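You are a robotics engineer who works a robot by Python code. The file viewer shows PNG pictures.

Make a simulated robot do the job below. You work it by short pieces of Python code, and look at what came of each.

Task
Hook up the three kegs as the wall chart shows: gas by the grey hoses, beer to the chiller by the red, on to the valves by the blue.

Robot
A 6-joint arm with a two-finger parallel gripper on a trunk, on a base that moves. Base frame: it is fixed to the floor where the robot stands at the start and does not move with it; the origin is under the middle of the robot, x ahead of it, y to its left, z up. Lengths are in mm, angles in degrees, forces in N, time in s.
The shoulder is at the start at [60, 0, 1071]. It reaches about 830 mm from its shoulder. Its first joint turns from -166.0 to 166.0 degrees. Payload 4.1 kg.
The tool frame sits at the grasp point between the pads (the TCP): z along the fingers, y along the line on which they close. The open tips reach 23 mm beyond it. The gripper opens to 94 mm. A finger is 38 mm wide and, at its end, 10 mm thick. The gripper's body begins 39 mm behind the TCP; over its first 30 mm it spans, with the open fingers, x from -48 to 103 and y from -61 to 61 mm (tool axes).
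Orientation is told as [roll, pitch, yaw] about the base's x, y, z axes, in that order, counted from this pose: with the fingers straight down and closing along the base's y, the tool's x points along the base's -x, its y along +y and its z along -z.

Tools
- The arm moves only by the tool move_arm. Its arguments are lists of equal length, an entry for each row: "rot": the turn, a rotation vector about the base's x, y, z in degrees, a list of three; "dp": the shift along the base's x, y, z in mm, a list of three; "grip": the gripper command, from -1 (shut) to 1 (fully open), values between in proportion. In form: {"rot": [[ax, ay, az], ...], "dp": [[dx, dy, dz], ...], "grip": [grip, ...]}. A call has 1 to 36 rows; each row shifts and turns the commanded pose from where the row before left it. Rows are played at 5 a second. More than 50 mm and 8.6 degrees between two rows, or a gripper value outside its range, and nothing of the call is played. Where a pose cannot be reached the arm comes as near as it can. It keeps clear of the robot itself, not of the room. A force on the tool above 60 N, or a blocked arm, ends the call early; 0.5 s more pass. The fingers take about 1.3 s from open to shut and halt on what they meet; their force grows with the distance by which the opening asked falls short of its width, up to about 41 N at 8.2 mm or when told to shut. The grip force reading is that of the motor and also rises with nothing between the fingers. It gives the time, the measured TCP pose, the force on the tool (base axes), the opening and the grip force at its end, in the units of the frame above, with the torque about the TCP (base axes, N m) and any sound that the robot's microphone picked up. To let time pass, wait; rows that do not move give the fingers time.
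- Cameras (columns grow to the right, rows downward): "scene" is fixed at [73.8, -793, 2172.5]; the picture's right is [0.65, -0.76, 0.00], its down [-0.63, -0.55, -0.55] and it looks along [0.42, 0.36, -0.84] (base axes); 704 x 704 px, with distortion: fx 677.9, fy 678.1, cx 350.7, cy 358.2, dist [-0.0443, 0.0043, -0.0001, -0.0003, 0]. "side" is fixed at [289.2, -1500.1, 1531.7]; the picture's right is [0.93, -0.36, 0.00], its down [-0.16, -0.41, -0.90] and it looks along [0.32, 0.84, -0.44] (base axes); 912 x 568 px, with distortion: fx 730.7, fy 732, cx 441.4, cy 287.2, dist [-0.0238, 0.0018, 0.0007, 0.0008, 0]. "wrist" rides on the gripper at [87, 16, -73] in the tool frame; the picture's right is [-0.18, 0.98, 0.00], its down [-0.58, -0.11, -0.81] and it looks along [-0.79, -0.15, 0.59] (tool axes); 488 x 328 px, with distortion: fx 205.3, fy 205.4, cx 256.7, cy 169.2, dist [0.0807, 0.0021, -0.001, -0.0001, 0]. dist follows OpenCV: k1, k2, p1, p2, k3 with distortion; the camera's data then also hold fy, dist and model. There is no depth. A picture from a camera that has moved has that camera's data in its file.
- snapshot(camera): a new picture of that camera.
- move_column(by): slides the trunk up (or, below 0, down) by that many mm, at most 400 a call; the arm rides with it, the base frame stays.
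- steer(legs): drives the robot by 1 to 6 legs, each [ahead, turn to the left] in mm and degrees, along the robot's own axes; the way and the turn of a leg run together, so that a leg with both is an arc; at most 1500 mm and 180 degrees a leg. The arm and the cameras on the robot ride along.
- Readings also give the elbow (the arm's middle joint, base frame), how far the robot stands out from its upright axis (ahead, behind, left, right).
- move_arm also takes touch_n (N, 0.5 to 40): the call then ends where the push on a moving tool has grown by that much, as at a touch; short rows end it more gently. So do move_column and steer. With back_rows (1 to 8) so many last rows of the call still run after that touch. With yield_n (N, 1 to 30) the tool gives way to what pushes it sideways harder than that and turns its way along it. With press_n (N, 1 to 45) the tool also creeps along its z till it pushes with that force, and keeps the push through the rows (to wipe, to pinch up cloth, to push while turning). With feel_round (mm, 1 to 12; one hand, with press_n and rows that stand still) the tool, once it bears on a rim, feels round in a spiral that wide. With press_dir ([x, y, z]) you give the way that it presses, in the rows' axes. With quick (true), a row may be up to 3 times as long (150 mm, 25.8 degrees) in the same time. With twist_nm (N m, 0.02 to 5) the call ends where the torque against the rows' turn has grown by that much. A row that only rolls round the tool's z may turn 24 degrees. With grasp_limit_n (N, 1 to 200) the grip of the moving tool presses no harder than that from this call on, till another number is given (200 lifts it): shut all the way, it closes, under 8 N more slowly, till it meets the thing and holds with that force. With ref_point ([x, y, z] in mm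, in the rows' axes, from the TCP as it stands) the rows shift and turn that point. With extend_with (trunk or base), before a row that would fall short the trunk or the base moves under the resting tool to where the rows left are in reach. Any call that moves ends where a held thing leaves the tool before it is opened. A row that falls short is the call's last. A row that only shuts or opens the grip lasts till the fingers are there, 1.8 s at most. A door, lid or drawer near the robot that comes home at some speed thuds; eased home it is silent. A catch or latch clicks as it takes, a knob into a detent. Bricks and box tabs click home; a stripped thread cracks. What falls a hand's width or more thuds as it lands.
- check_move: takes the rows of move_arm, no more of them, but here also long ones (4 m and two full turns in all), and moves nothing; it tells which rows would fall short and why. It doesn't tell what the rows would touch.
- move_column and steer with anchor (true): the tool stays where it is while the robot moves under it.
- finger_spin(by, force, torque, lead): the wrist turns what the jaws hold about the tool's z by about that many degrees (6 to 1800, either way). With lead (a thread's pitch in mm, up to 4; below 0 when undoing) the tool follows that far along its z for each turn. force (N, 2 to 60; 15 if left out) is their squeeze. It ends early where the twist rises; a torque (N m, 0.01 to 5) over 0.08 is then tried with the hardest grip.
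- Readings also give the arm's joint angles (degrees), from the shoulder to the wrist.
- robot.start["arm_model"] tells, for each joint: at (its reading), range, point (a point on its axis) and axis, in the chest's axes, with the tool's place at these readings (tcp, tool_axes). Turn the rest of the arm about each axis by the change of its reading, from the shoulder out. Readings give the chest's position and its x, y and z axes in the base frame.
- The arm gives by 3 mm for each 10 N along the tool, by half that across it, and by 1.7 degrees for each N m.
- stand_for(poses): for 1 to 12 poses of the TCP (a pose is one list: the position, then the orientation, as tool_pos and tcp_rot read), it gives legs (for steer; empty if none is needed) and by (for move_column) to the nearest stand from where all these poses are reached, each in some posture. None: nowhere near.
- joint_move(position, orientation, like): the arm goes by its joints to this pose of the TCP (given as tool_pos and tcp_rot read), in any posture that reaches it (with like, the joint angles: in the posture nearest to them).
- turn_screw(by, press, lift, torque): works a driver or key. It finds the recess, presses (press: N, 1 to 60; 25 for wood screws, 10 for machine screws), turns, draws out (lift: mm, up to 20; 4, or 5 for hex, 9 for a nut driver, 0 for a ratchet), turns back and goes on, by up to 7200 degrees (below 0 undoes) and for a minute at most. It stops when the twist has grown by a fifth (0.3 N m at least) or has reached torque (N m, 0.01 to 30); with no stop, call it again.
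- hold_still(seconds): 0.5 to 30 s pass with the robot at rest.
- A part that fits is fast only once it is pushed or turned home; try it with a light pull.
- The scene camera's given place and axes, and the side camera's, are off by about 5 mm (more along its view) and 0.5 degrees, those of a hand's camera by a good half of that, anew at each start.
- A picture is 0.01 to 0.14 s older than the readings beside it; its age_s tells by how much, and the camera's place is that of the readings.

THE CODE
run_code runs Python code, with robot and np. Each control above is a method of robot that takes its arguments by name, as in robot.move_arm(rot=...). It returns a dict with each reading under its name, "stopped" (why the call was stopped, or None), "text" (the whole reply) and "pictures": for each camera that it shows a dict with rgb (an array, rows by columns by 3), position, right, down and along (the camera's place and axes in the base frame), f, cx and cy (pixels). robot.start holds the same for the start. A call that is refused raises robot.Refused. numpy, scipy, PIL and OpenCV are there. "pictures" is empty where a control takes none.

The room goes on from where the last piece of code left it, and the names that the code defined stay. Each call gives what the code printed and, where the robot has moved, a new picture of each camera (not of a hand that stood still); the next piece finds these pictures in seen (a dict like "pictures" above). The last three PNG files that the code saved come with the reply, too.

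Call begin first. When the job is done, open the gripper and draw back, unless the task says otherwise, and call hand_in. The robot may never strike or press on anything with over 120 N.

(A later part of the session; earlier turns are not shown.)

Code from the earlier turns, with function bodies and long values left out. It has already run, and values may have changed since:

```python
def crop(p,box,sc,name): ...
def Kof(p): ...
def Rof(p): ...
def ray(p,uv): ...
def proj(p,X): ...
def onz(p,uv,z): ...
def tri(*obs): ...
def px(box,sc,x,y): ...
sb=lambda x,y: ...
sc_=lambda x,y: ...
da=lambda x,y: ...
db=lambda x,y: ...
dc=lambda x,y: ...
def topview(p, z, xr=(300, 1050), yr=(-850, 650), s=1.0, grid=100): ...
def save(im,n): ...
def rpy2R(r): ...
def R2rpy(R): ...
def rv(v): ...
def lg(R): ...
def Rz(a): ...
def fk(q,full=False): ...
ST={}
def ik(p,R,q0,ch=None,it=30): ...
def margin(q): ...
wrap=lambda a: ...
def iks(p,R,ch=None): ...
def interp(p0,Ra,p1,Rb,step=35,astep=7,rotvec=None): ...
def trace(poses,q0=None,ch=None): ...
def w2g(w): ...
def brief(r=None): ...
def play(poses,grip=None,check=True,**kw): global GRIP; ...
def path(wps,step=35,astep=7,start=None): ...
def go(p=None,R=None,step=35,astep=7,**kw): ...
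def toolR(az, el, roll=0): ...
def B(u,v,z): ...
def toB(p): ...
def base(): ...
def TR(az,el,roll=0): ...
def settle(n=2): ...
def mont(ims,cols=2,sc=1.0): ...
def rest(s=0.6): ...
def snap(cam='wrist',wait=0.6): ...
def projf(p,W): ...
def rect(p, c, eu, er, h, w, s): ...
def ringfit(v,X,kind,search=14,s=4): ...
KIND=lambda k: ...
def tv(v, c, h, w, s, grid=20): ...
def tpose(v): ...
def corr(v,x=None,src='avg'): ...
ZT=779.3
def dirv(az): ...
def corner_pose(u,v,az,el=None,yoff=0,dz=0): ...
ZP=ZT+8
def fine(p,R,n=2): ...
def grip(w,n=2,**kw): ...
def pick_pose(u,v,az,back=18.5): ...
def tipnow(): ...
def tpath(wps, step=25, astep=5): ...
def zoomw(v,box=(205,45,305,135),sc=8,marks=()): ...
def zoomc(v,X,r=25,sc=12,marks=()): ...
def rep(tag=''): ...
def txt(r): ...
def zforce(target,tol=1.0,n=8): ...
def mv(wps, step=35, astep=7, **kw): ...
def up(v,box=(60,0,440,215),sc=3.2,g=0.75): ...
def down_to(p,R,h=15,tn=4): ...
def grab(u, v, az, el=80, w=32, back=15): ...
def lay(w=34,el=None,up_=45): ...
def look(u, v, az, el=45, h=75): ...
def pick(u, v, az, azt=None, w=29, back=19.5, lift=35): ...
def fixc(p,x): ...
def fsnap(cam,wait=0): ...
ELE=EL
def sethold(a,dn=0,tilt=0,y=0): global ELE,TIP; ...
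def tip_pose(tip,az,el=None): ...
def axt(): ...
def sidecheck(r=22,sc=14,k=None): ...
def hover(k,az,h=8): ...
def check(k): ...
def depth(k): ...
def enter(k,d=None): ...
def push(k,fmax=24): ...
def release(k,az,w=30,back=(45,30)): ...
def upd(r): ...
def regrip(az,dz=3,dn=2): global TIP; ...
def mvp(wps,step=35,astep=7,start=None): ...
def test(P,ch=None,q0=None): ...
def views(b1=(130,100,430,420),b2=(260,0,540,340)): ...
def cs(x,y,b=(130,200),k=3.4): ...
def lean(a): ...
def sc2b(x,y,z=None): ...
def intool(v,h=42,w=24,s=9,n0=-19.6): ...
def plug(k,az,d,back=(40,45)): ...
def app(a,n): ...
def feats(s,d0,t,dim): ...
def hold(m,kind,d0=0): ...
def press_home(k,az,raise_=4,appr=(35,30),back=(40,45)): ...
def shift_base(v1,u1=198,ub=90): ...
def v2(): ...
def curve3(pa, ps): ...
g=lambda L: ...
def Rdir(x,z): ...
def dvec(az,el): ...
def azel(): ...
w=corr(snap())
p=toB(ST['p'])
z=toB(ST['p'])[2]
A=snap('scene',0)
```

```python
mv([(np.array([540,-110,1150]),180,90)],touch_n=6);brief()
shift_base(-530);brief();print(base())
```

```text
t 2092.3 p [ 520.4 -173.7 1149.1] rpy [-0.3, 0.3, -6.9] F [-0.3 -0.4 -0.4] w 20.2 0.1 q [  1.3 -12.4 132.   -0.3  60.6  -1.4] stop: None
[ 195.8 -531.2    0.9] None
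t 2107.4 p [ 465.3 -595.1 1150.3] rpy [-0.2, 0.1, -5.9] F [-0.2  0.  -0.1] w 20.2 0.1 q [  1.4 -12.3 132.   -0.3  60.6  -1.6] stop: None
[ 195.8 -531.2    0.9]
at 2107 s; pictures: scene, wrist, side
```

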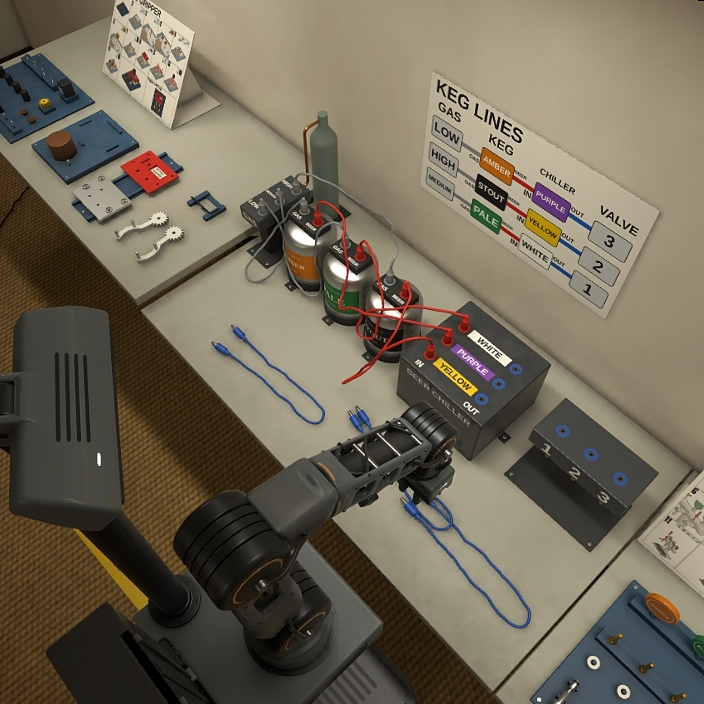

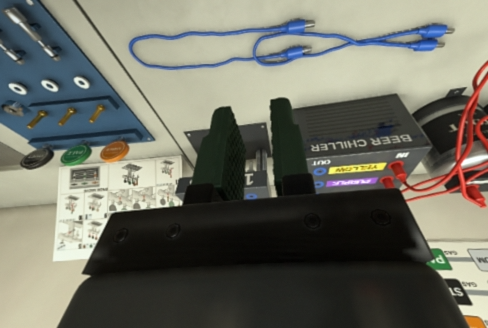

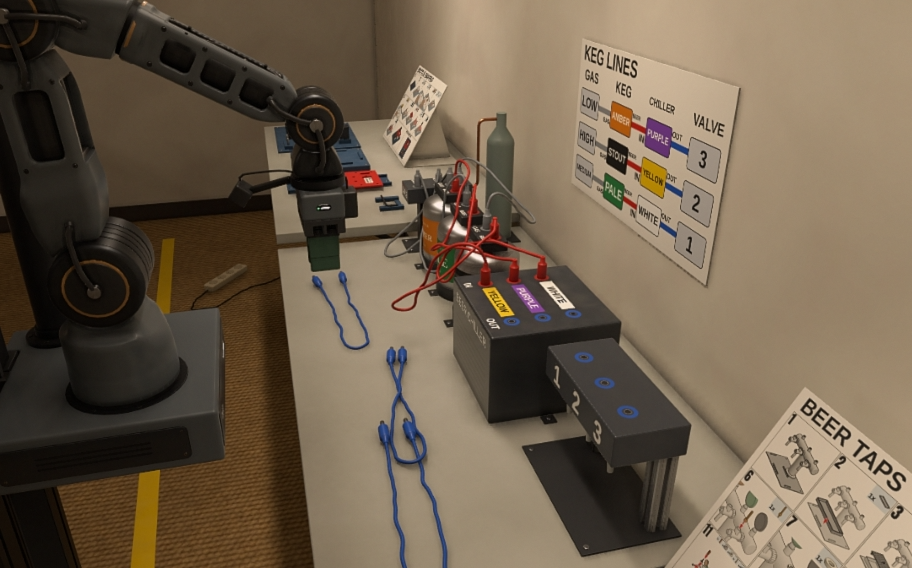

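```python
mv([(np.array([620,-480,1000]),120,80),(np.array([650,-440,900]),90,60)],grip=1,touch_n=6);brief()
w1=corr(snap());a=tv(w1,(650,-470,ZT+5),70,130,4.5,20)
mv([(np.array([665,-340,880]),90,50)],touch_n=6)
w2=corr(snap());b=tv(w2,(660,-340,ZT+5),70,130,4.5,20)
save(mont([a,b],1),'a.png')
w=look(688,-240,85,h=60);save(tv(w,(688,-240,ZP),60,60,7,10),'b.png');brief()
```

```text
t 2119.5 p [ 590.6 -515.1  897.8] rpy [0.3, 30.0, -96.8] F [ 0.2  0.5 -0.2] w 93.8 0.0 q [  0.7  42.9 116.2  58.6  35.9  37.1] stop: None
t 2127.0 p [ 649.1 -339.3  871.4] rpy [0.0, 45.1, -102.1] F [ 0.1 -0.6  0.1] w 93.8 0.0 q [-18.4  56.3 100.8  89.3  40.2  33.4] stop: None
at 2127 s; pictures: scene, wrist, side, a.png, b.png
```

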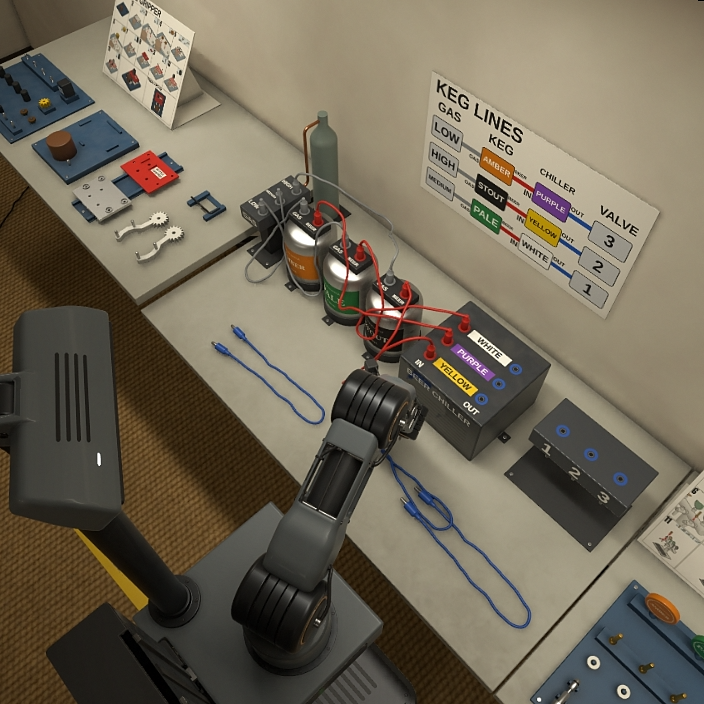

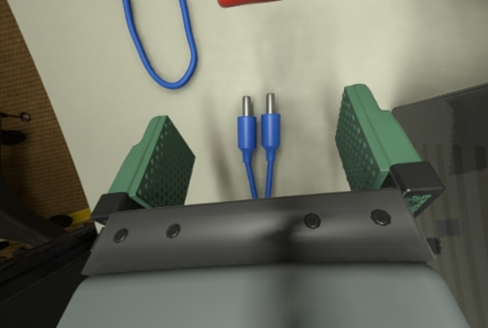

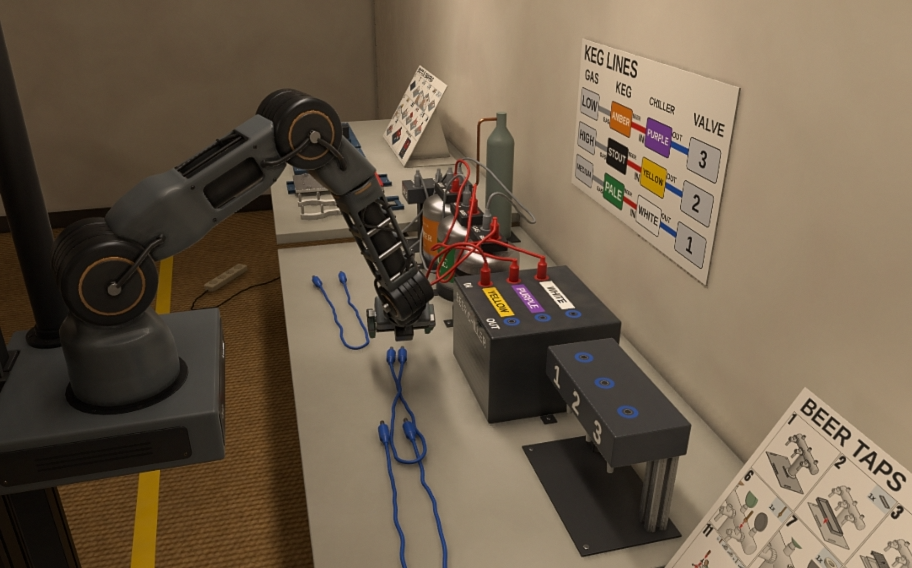

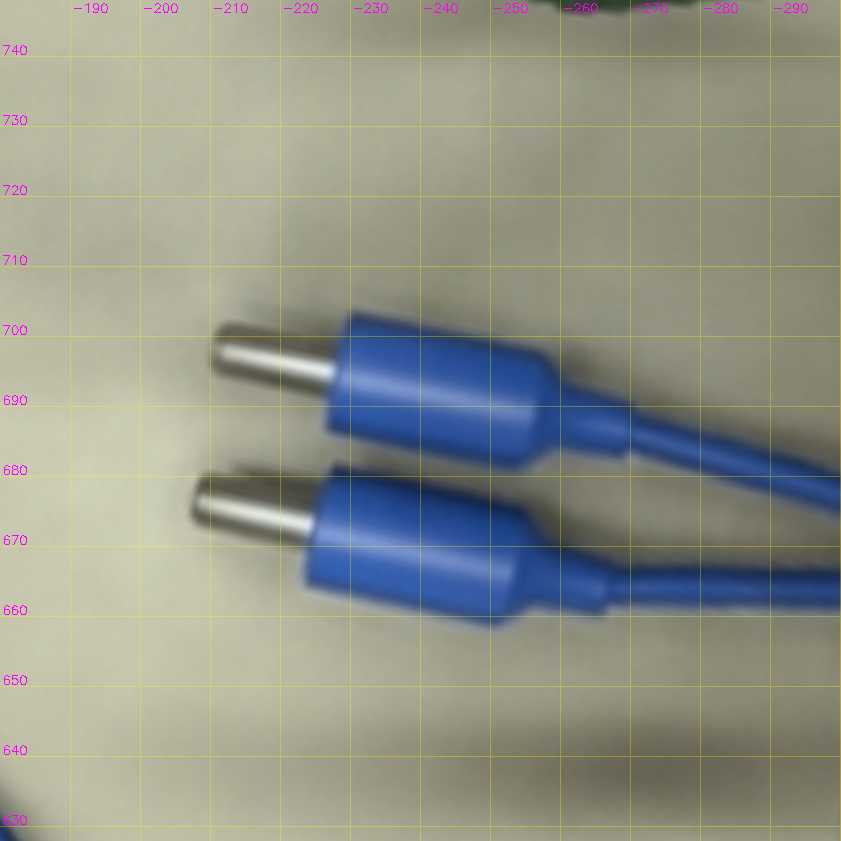

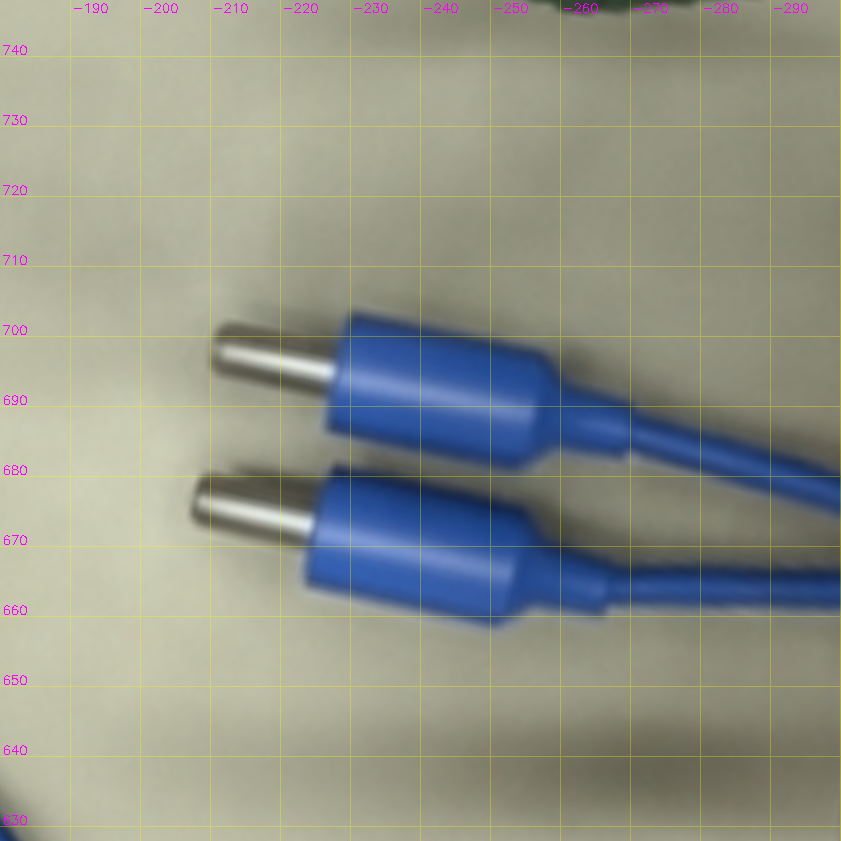

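```python
save(mont([a,b],1),'a.png');save(tv(w2,(662,-365,ZT+5),30,60,10,0),'b.png')
```

```text
at 2127 s; pictures: a.png, b.png
```

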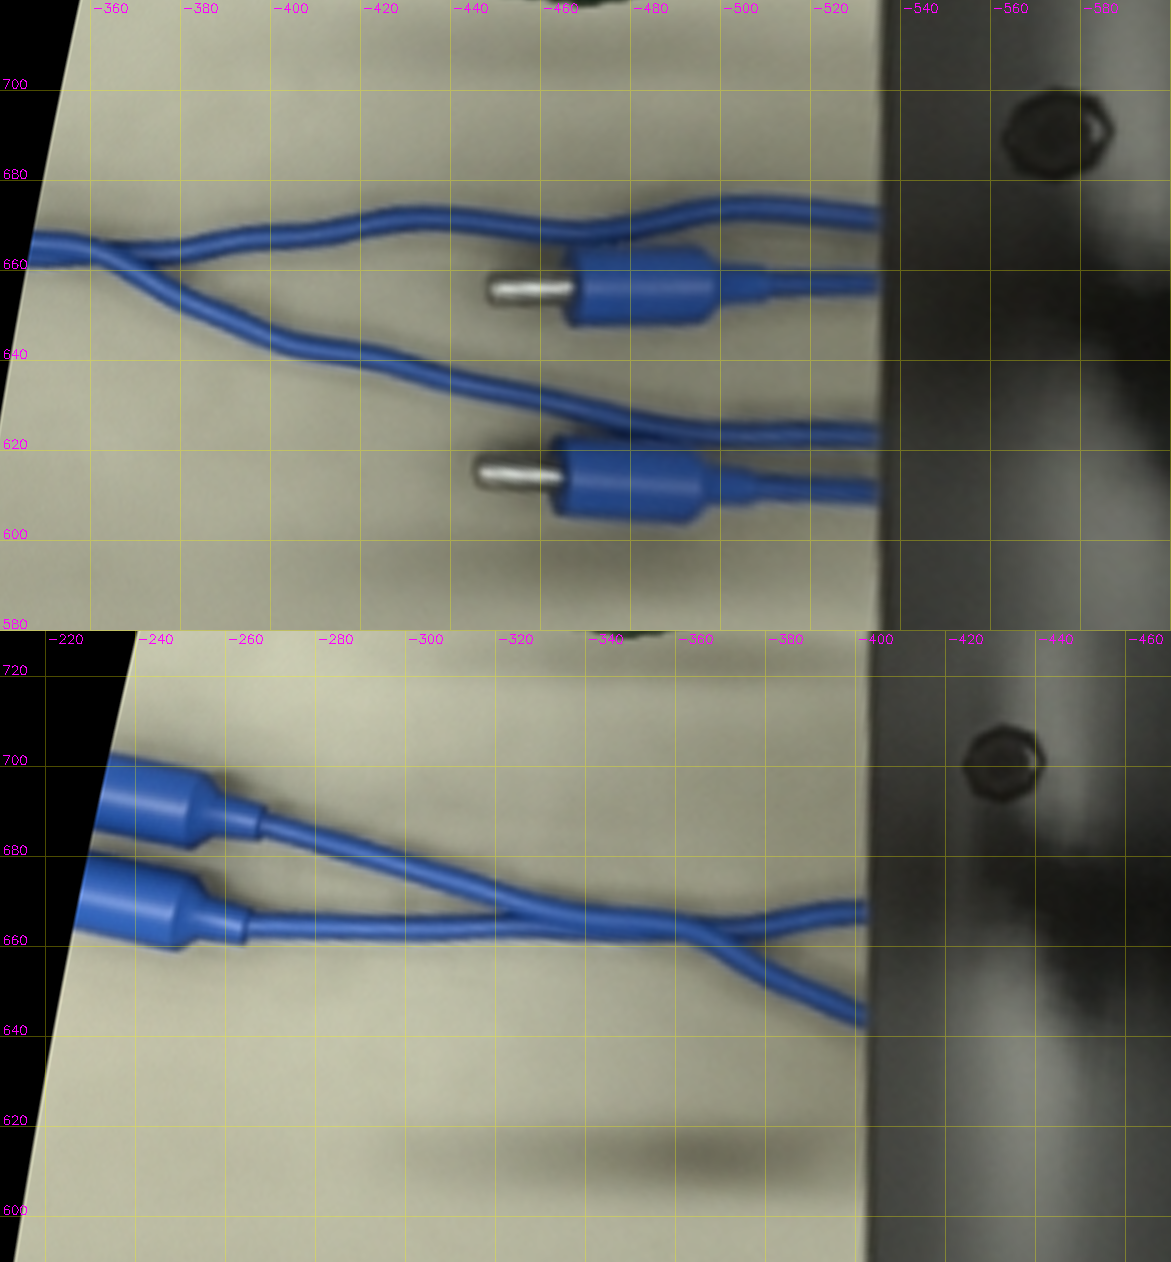

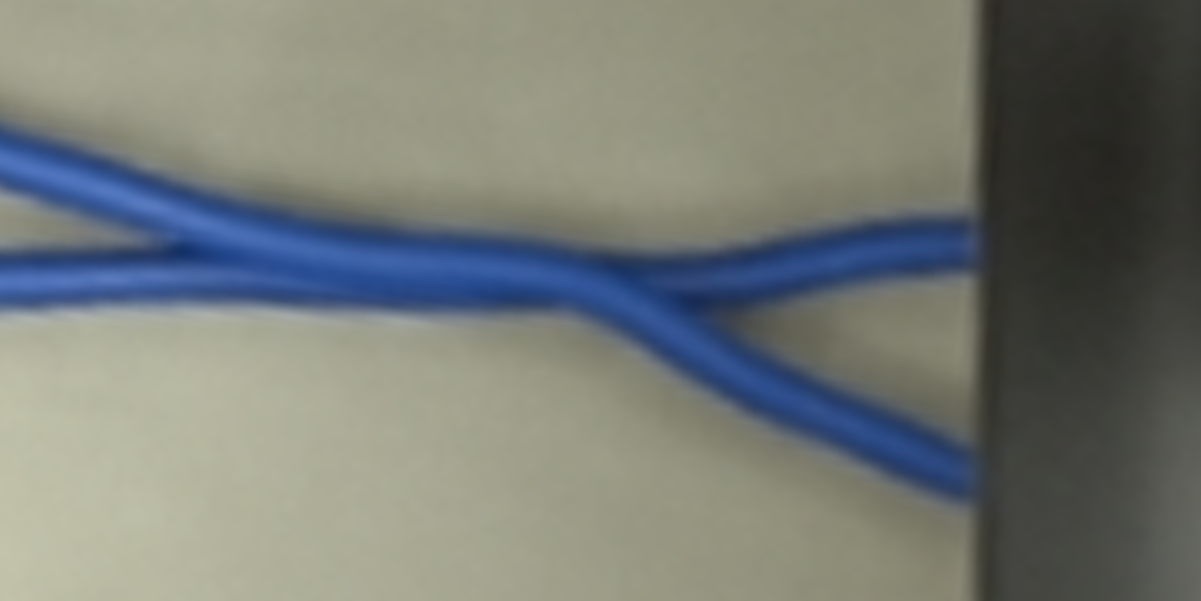

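```python
mv([(np.array([676,-260,890]),80,75)],grip=w2g(15),touch_n=6)
p,R=corner_pose(674.6,-214,80,70,dz=0.7);print(toB(p))
mv([(toB(p)+[0,0,35],80,70)],touch_n=5);fine(p+[0,0,15],R,1)
w=corr(snap());save(tv(w,(680,-220,ZP),40,40,10,10),'a.png');brief()
```

```text
[ 676.3 -204.2  809. ]
t 2133.6 p [ 646.  -285.8  824.6] rpy [-0.2, 20.1, -107.3] F [-0.3  0.1  0.7] w 14.6 0.1 q [-32.   61.4  89.3  44.4  21.2  92.4] stop: None
at 2134 s; pictures: scene, wrist, side, a.png
```

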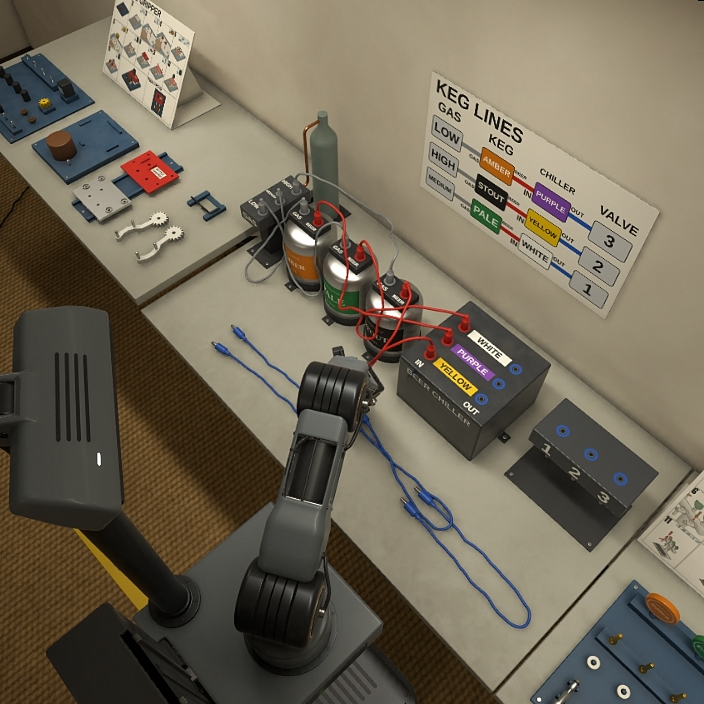

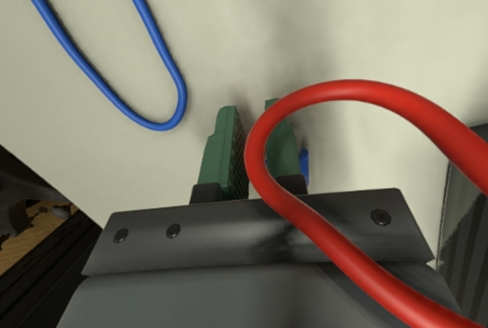

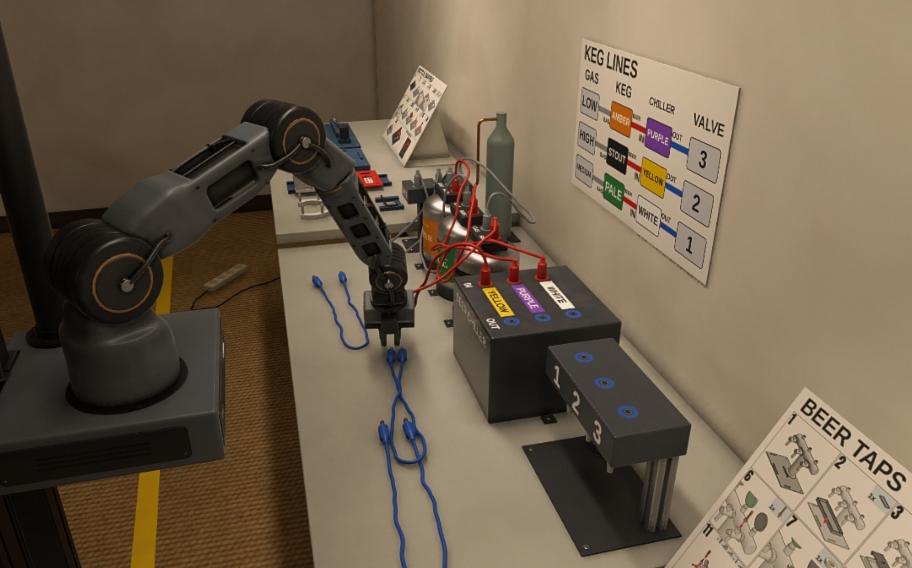

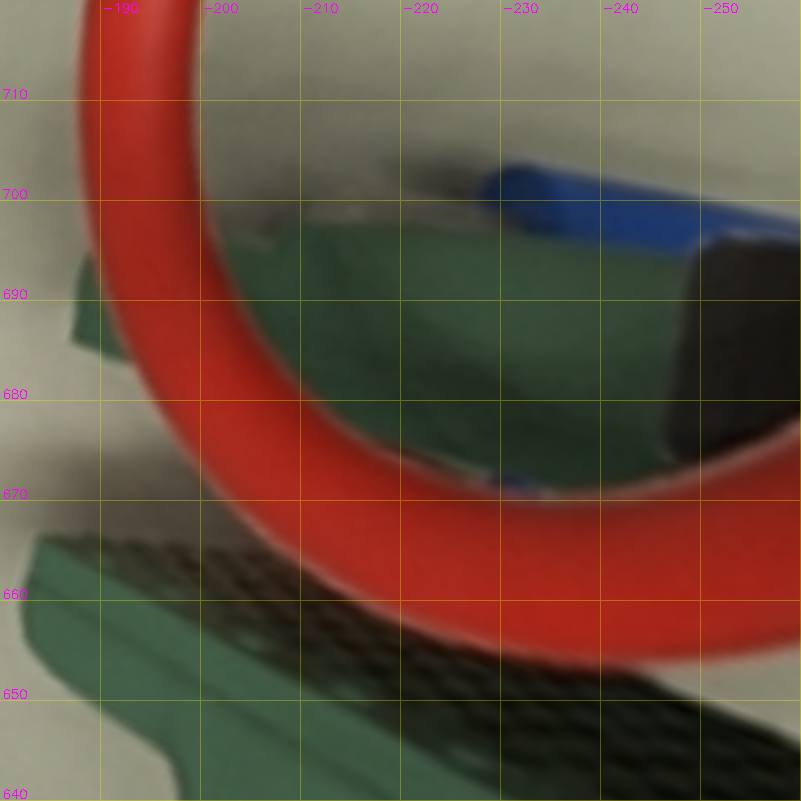

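```python
go(p+[0,0,-0.3],R,step=4,touch_n=4);print(ST['stopped'],(ST['p']-p))
grip(0,5);brief()
go(ST['p']+B(-20,-3,1.5),step=5,touch_n=5);go(ST['p']-[0,0,1.5]);grip(15,3)
go(ST['p']+B(0,-8,30),step=10)
mv([(np.array([665,-280,870]),80,60)],touch_n=5)
w=look(688,-240,82,h=50);brief()
```

```text
None [ 1.1  0.5 -0.1]
t 2136.3 p [ 647.4 -287.5  809.2] rpy [0.2, 19.7, -107.0] F [ 0.5  0.5 -0.4] w 6.4 40.7 q [-32.   63.7  87.8  45.1  20.3  91.4] stop: None
t 2146.2 p [ 648.5 -337.   857.9] rpy [0.1, 45.3, -104.8] F [-1.   0.5  0.8] w 93.7 0.1 q [-19.   57.8 101.1  95.2  39.1  30.1] stop: None
at 2146 s; pictures: scene, wrist, side, a.png
```

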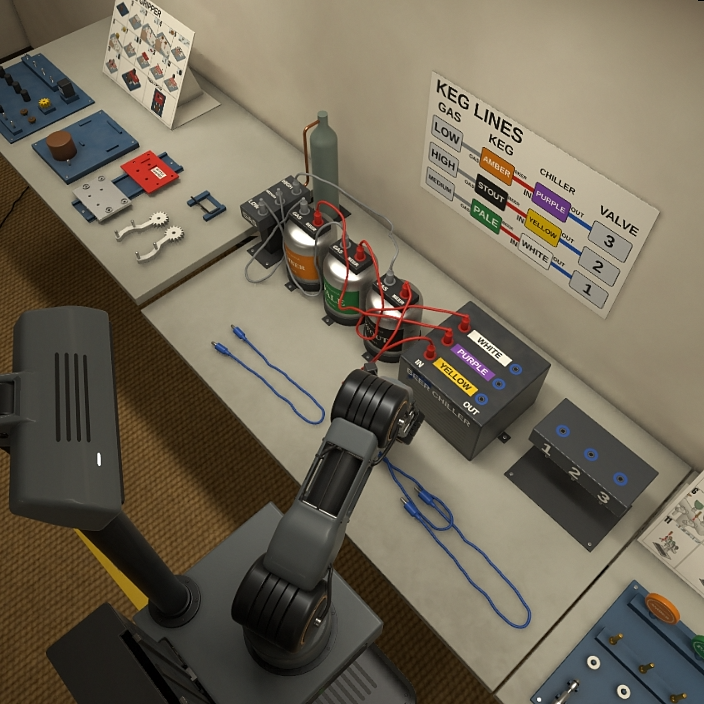

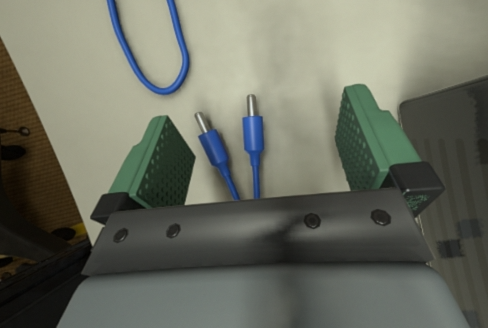

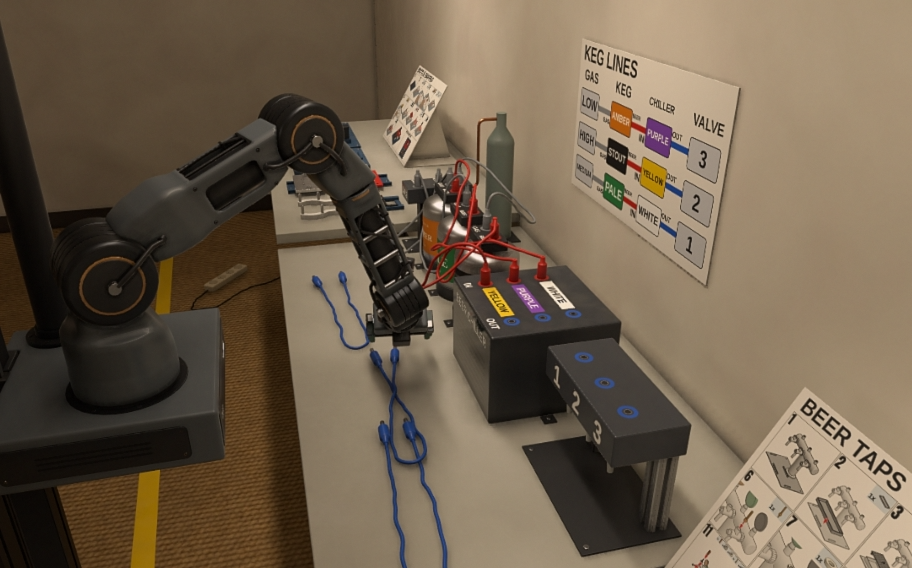

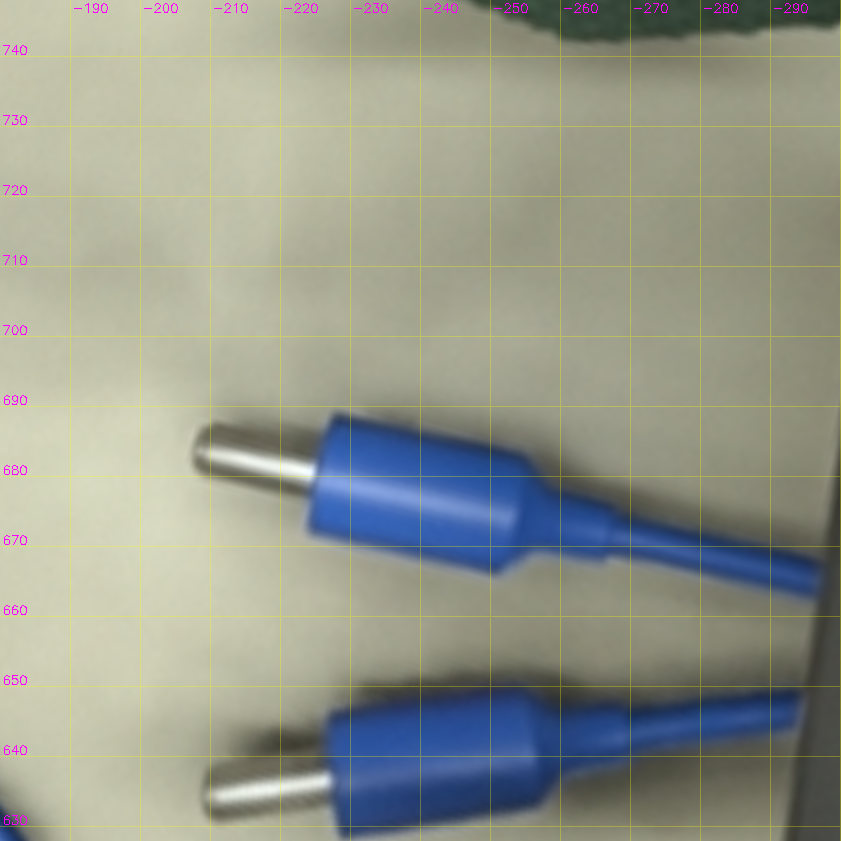

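```python
c=pick(680.6,-225.8,78.4,w=27,back=20)
```

```text
z 806.9 F [0.6 0.1 3. ]
t 2154.2 p [ 637.2 -338.5  806.9] rpy [0.0, 61.8, -108.7] F [-1.2 -0.2  4.1] w 16.7 40.5 q [-16.3  71.1  98.3 113.3  57.2  11.1] stop: None
t 2156.3 p [ 637.8 -337.7  842.6] rpy [0.0, 61.9, -108.9] F [0.  0.6 0. ] w 16.7 40.9 q [-16.4  65.1 102.7 112.4  56.5  12.8] stop: None
at 2156 s; pictures: scene, wrist, side, a.png
```

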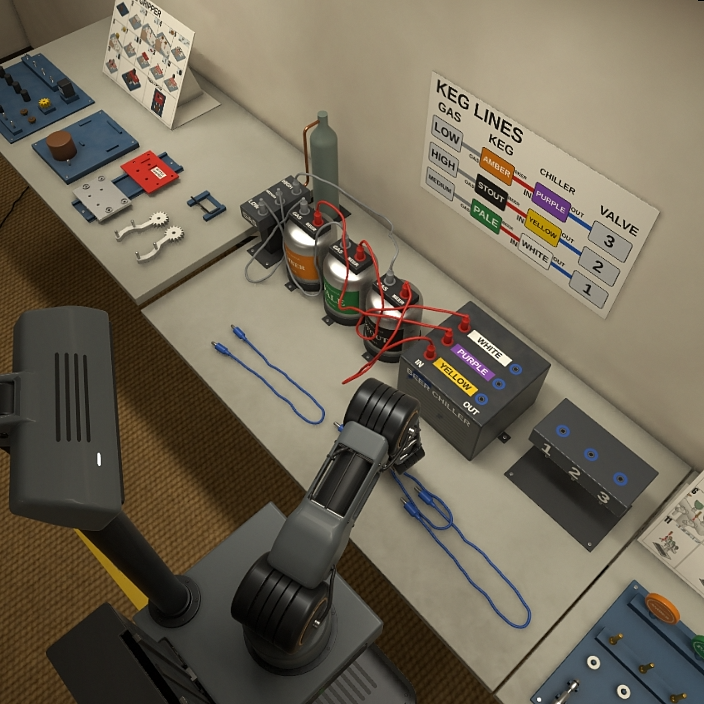

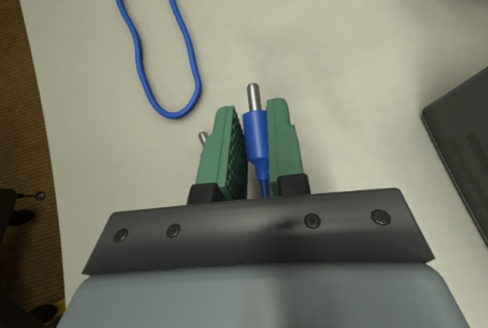

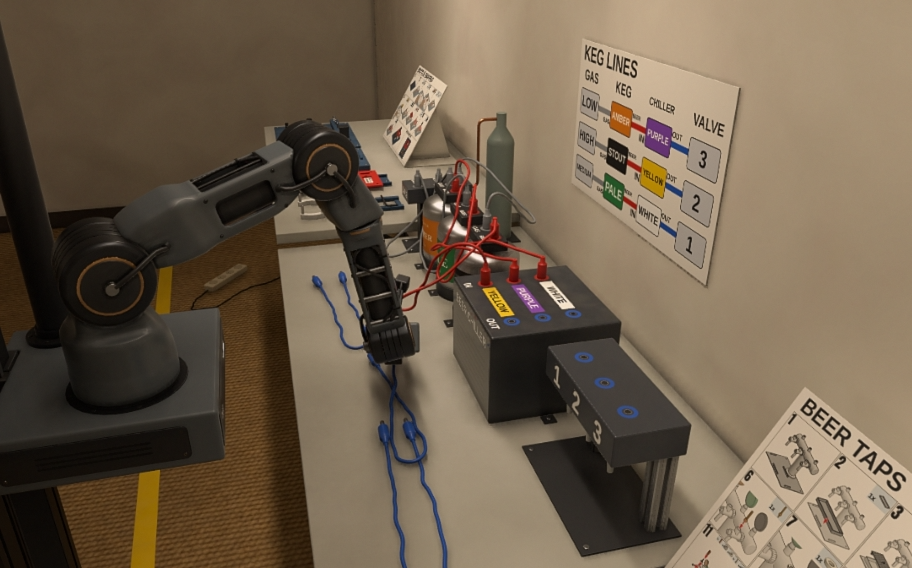

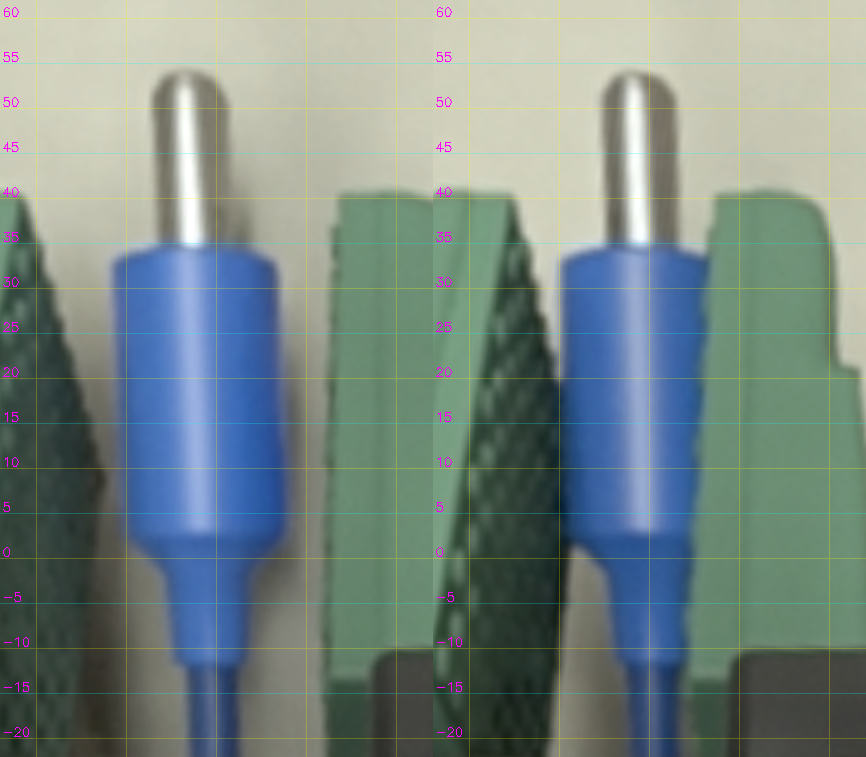

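```python
hold([54.0,34.8,2.7,-11.8],'b',d0=1.7);print(ELE)
P=tpath([((680,-270,900),80,40),((700,-380,1010),125,70),((760,-441,1050),175,100),((900,-441,1020),180,90+ELE)])
play(P,touch_n=5);brief();v2()
```

```text
s,d0,tilt [1.8 1.5 8.3] tip a,dn 48.5 8.3 res [ 0.   0.3 -0.  -0.3 -0.3]
36.304080583785144
t 2175.2 p [ 820.8 -547.  1065.7] rpy [-0.1, -36.1, -6.9] F [-0.2 -0.1 -0.8] w 16.7 40.5 q [ -8.8  39.9  83.7 -16.1  21.5  22.8] stop: None
at 2175 s; pictures: scene, wrist, side, b.png, c.png
```

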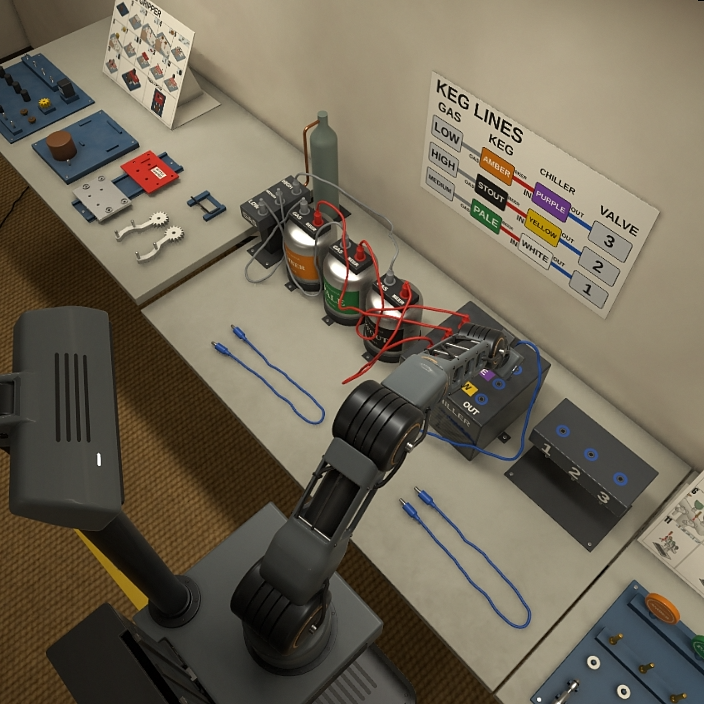

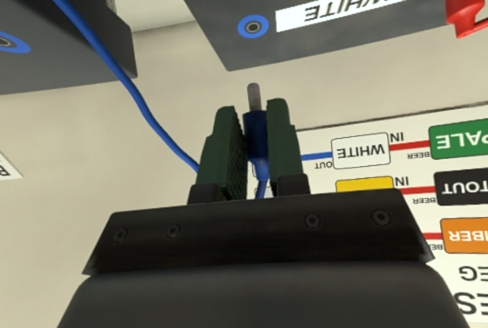

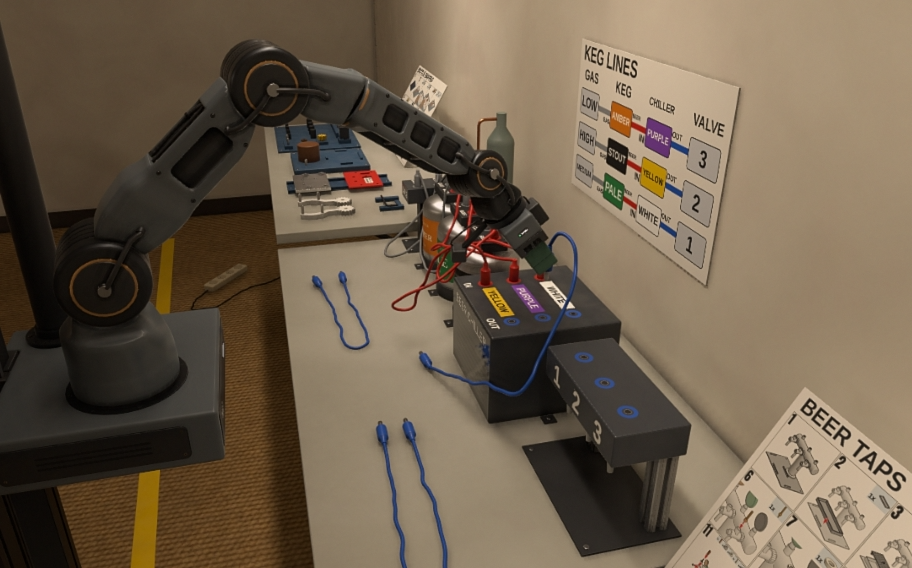

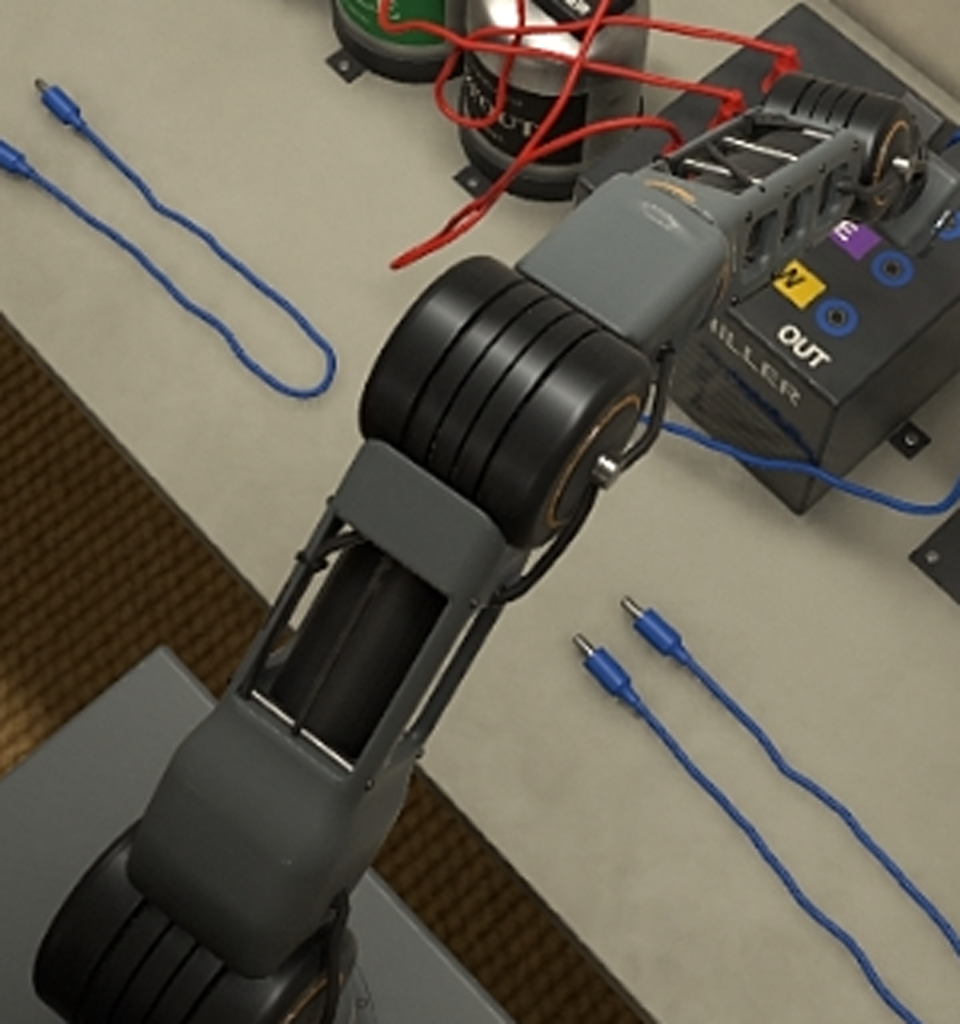

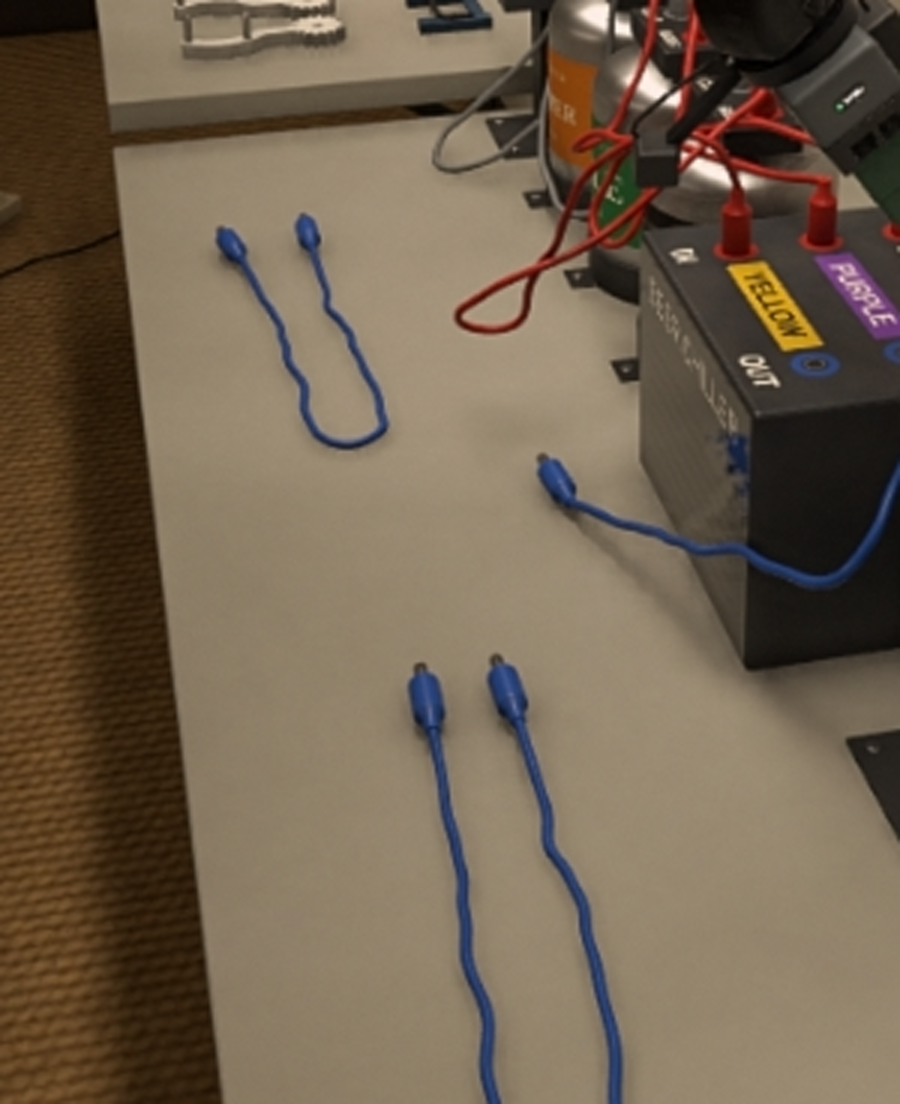

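```python
d=hover('Wo',180)
v=snap();save(mont([intool(c),intool(v)],2),'b.png')
```

```text
tip [ 953.  -440.7  956.9] ring [ 951.9 -442.   950. ] fit 0.90 0.06 [13.5  7.9] ring-tip [-1.1 -1.2 -6.9] F [-0.8 -0.7 -0.8]
at 2183 s; pictures: scene, wrist, side, a.png, b.png
```

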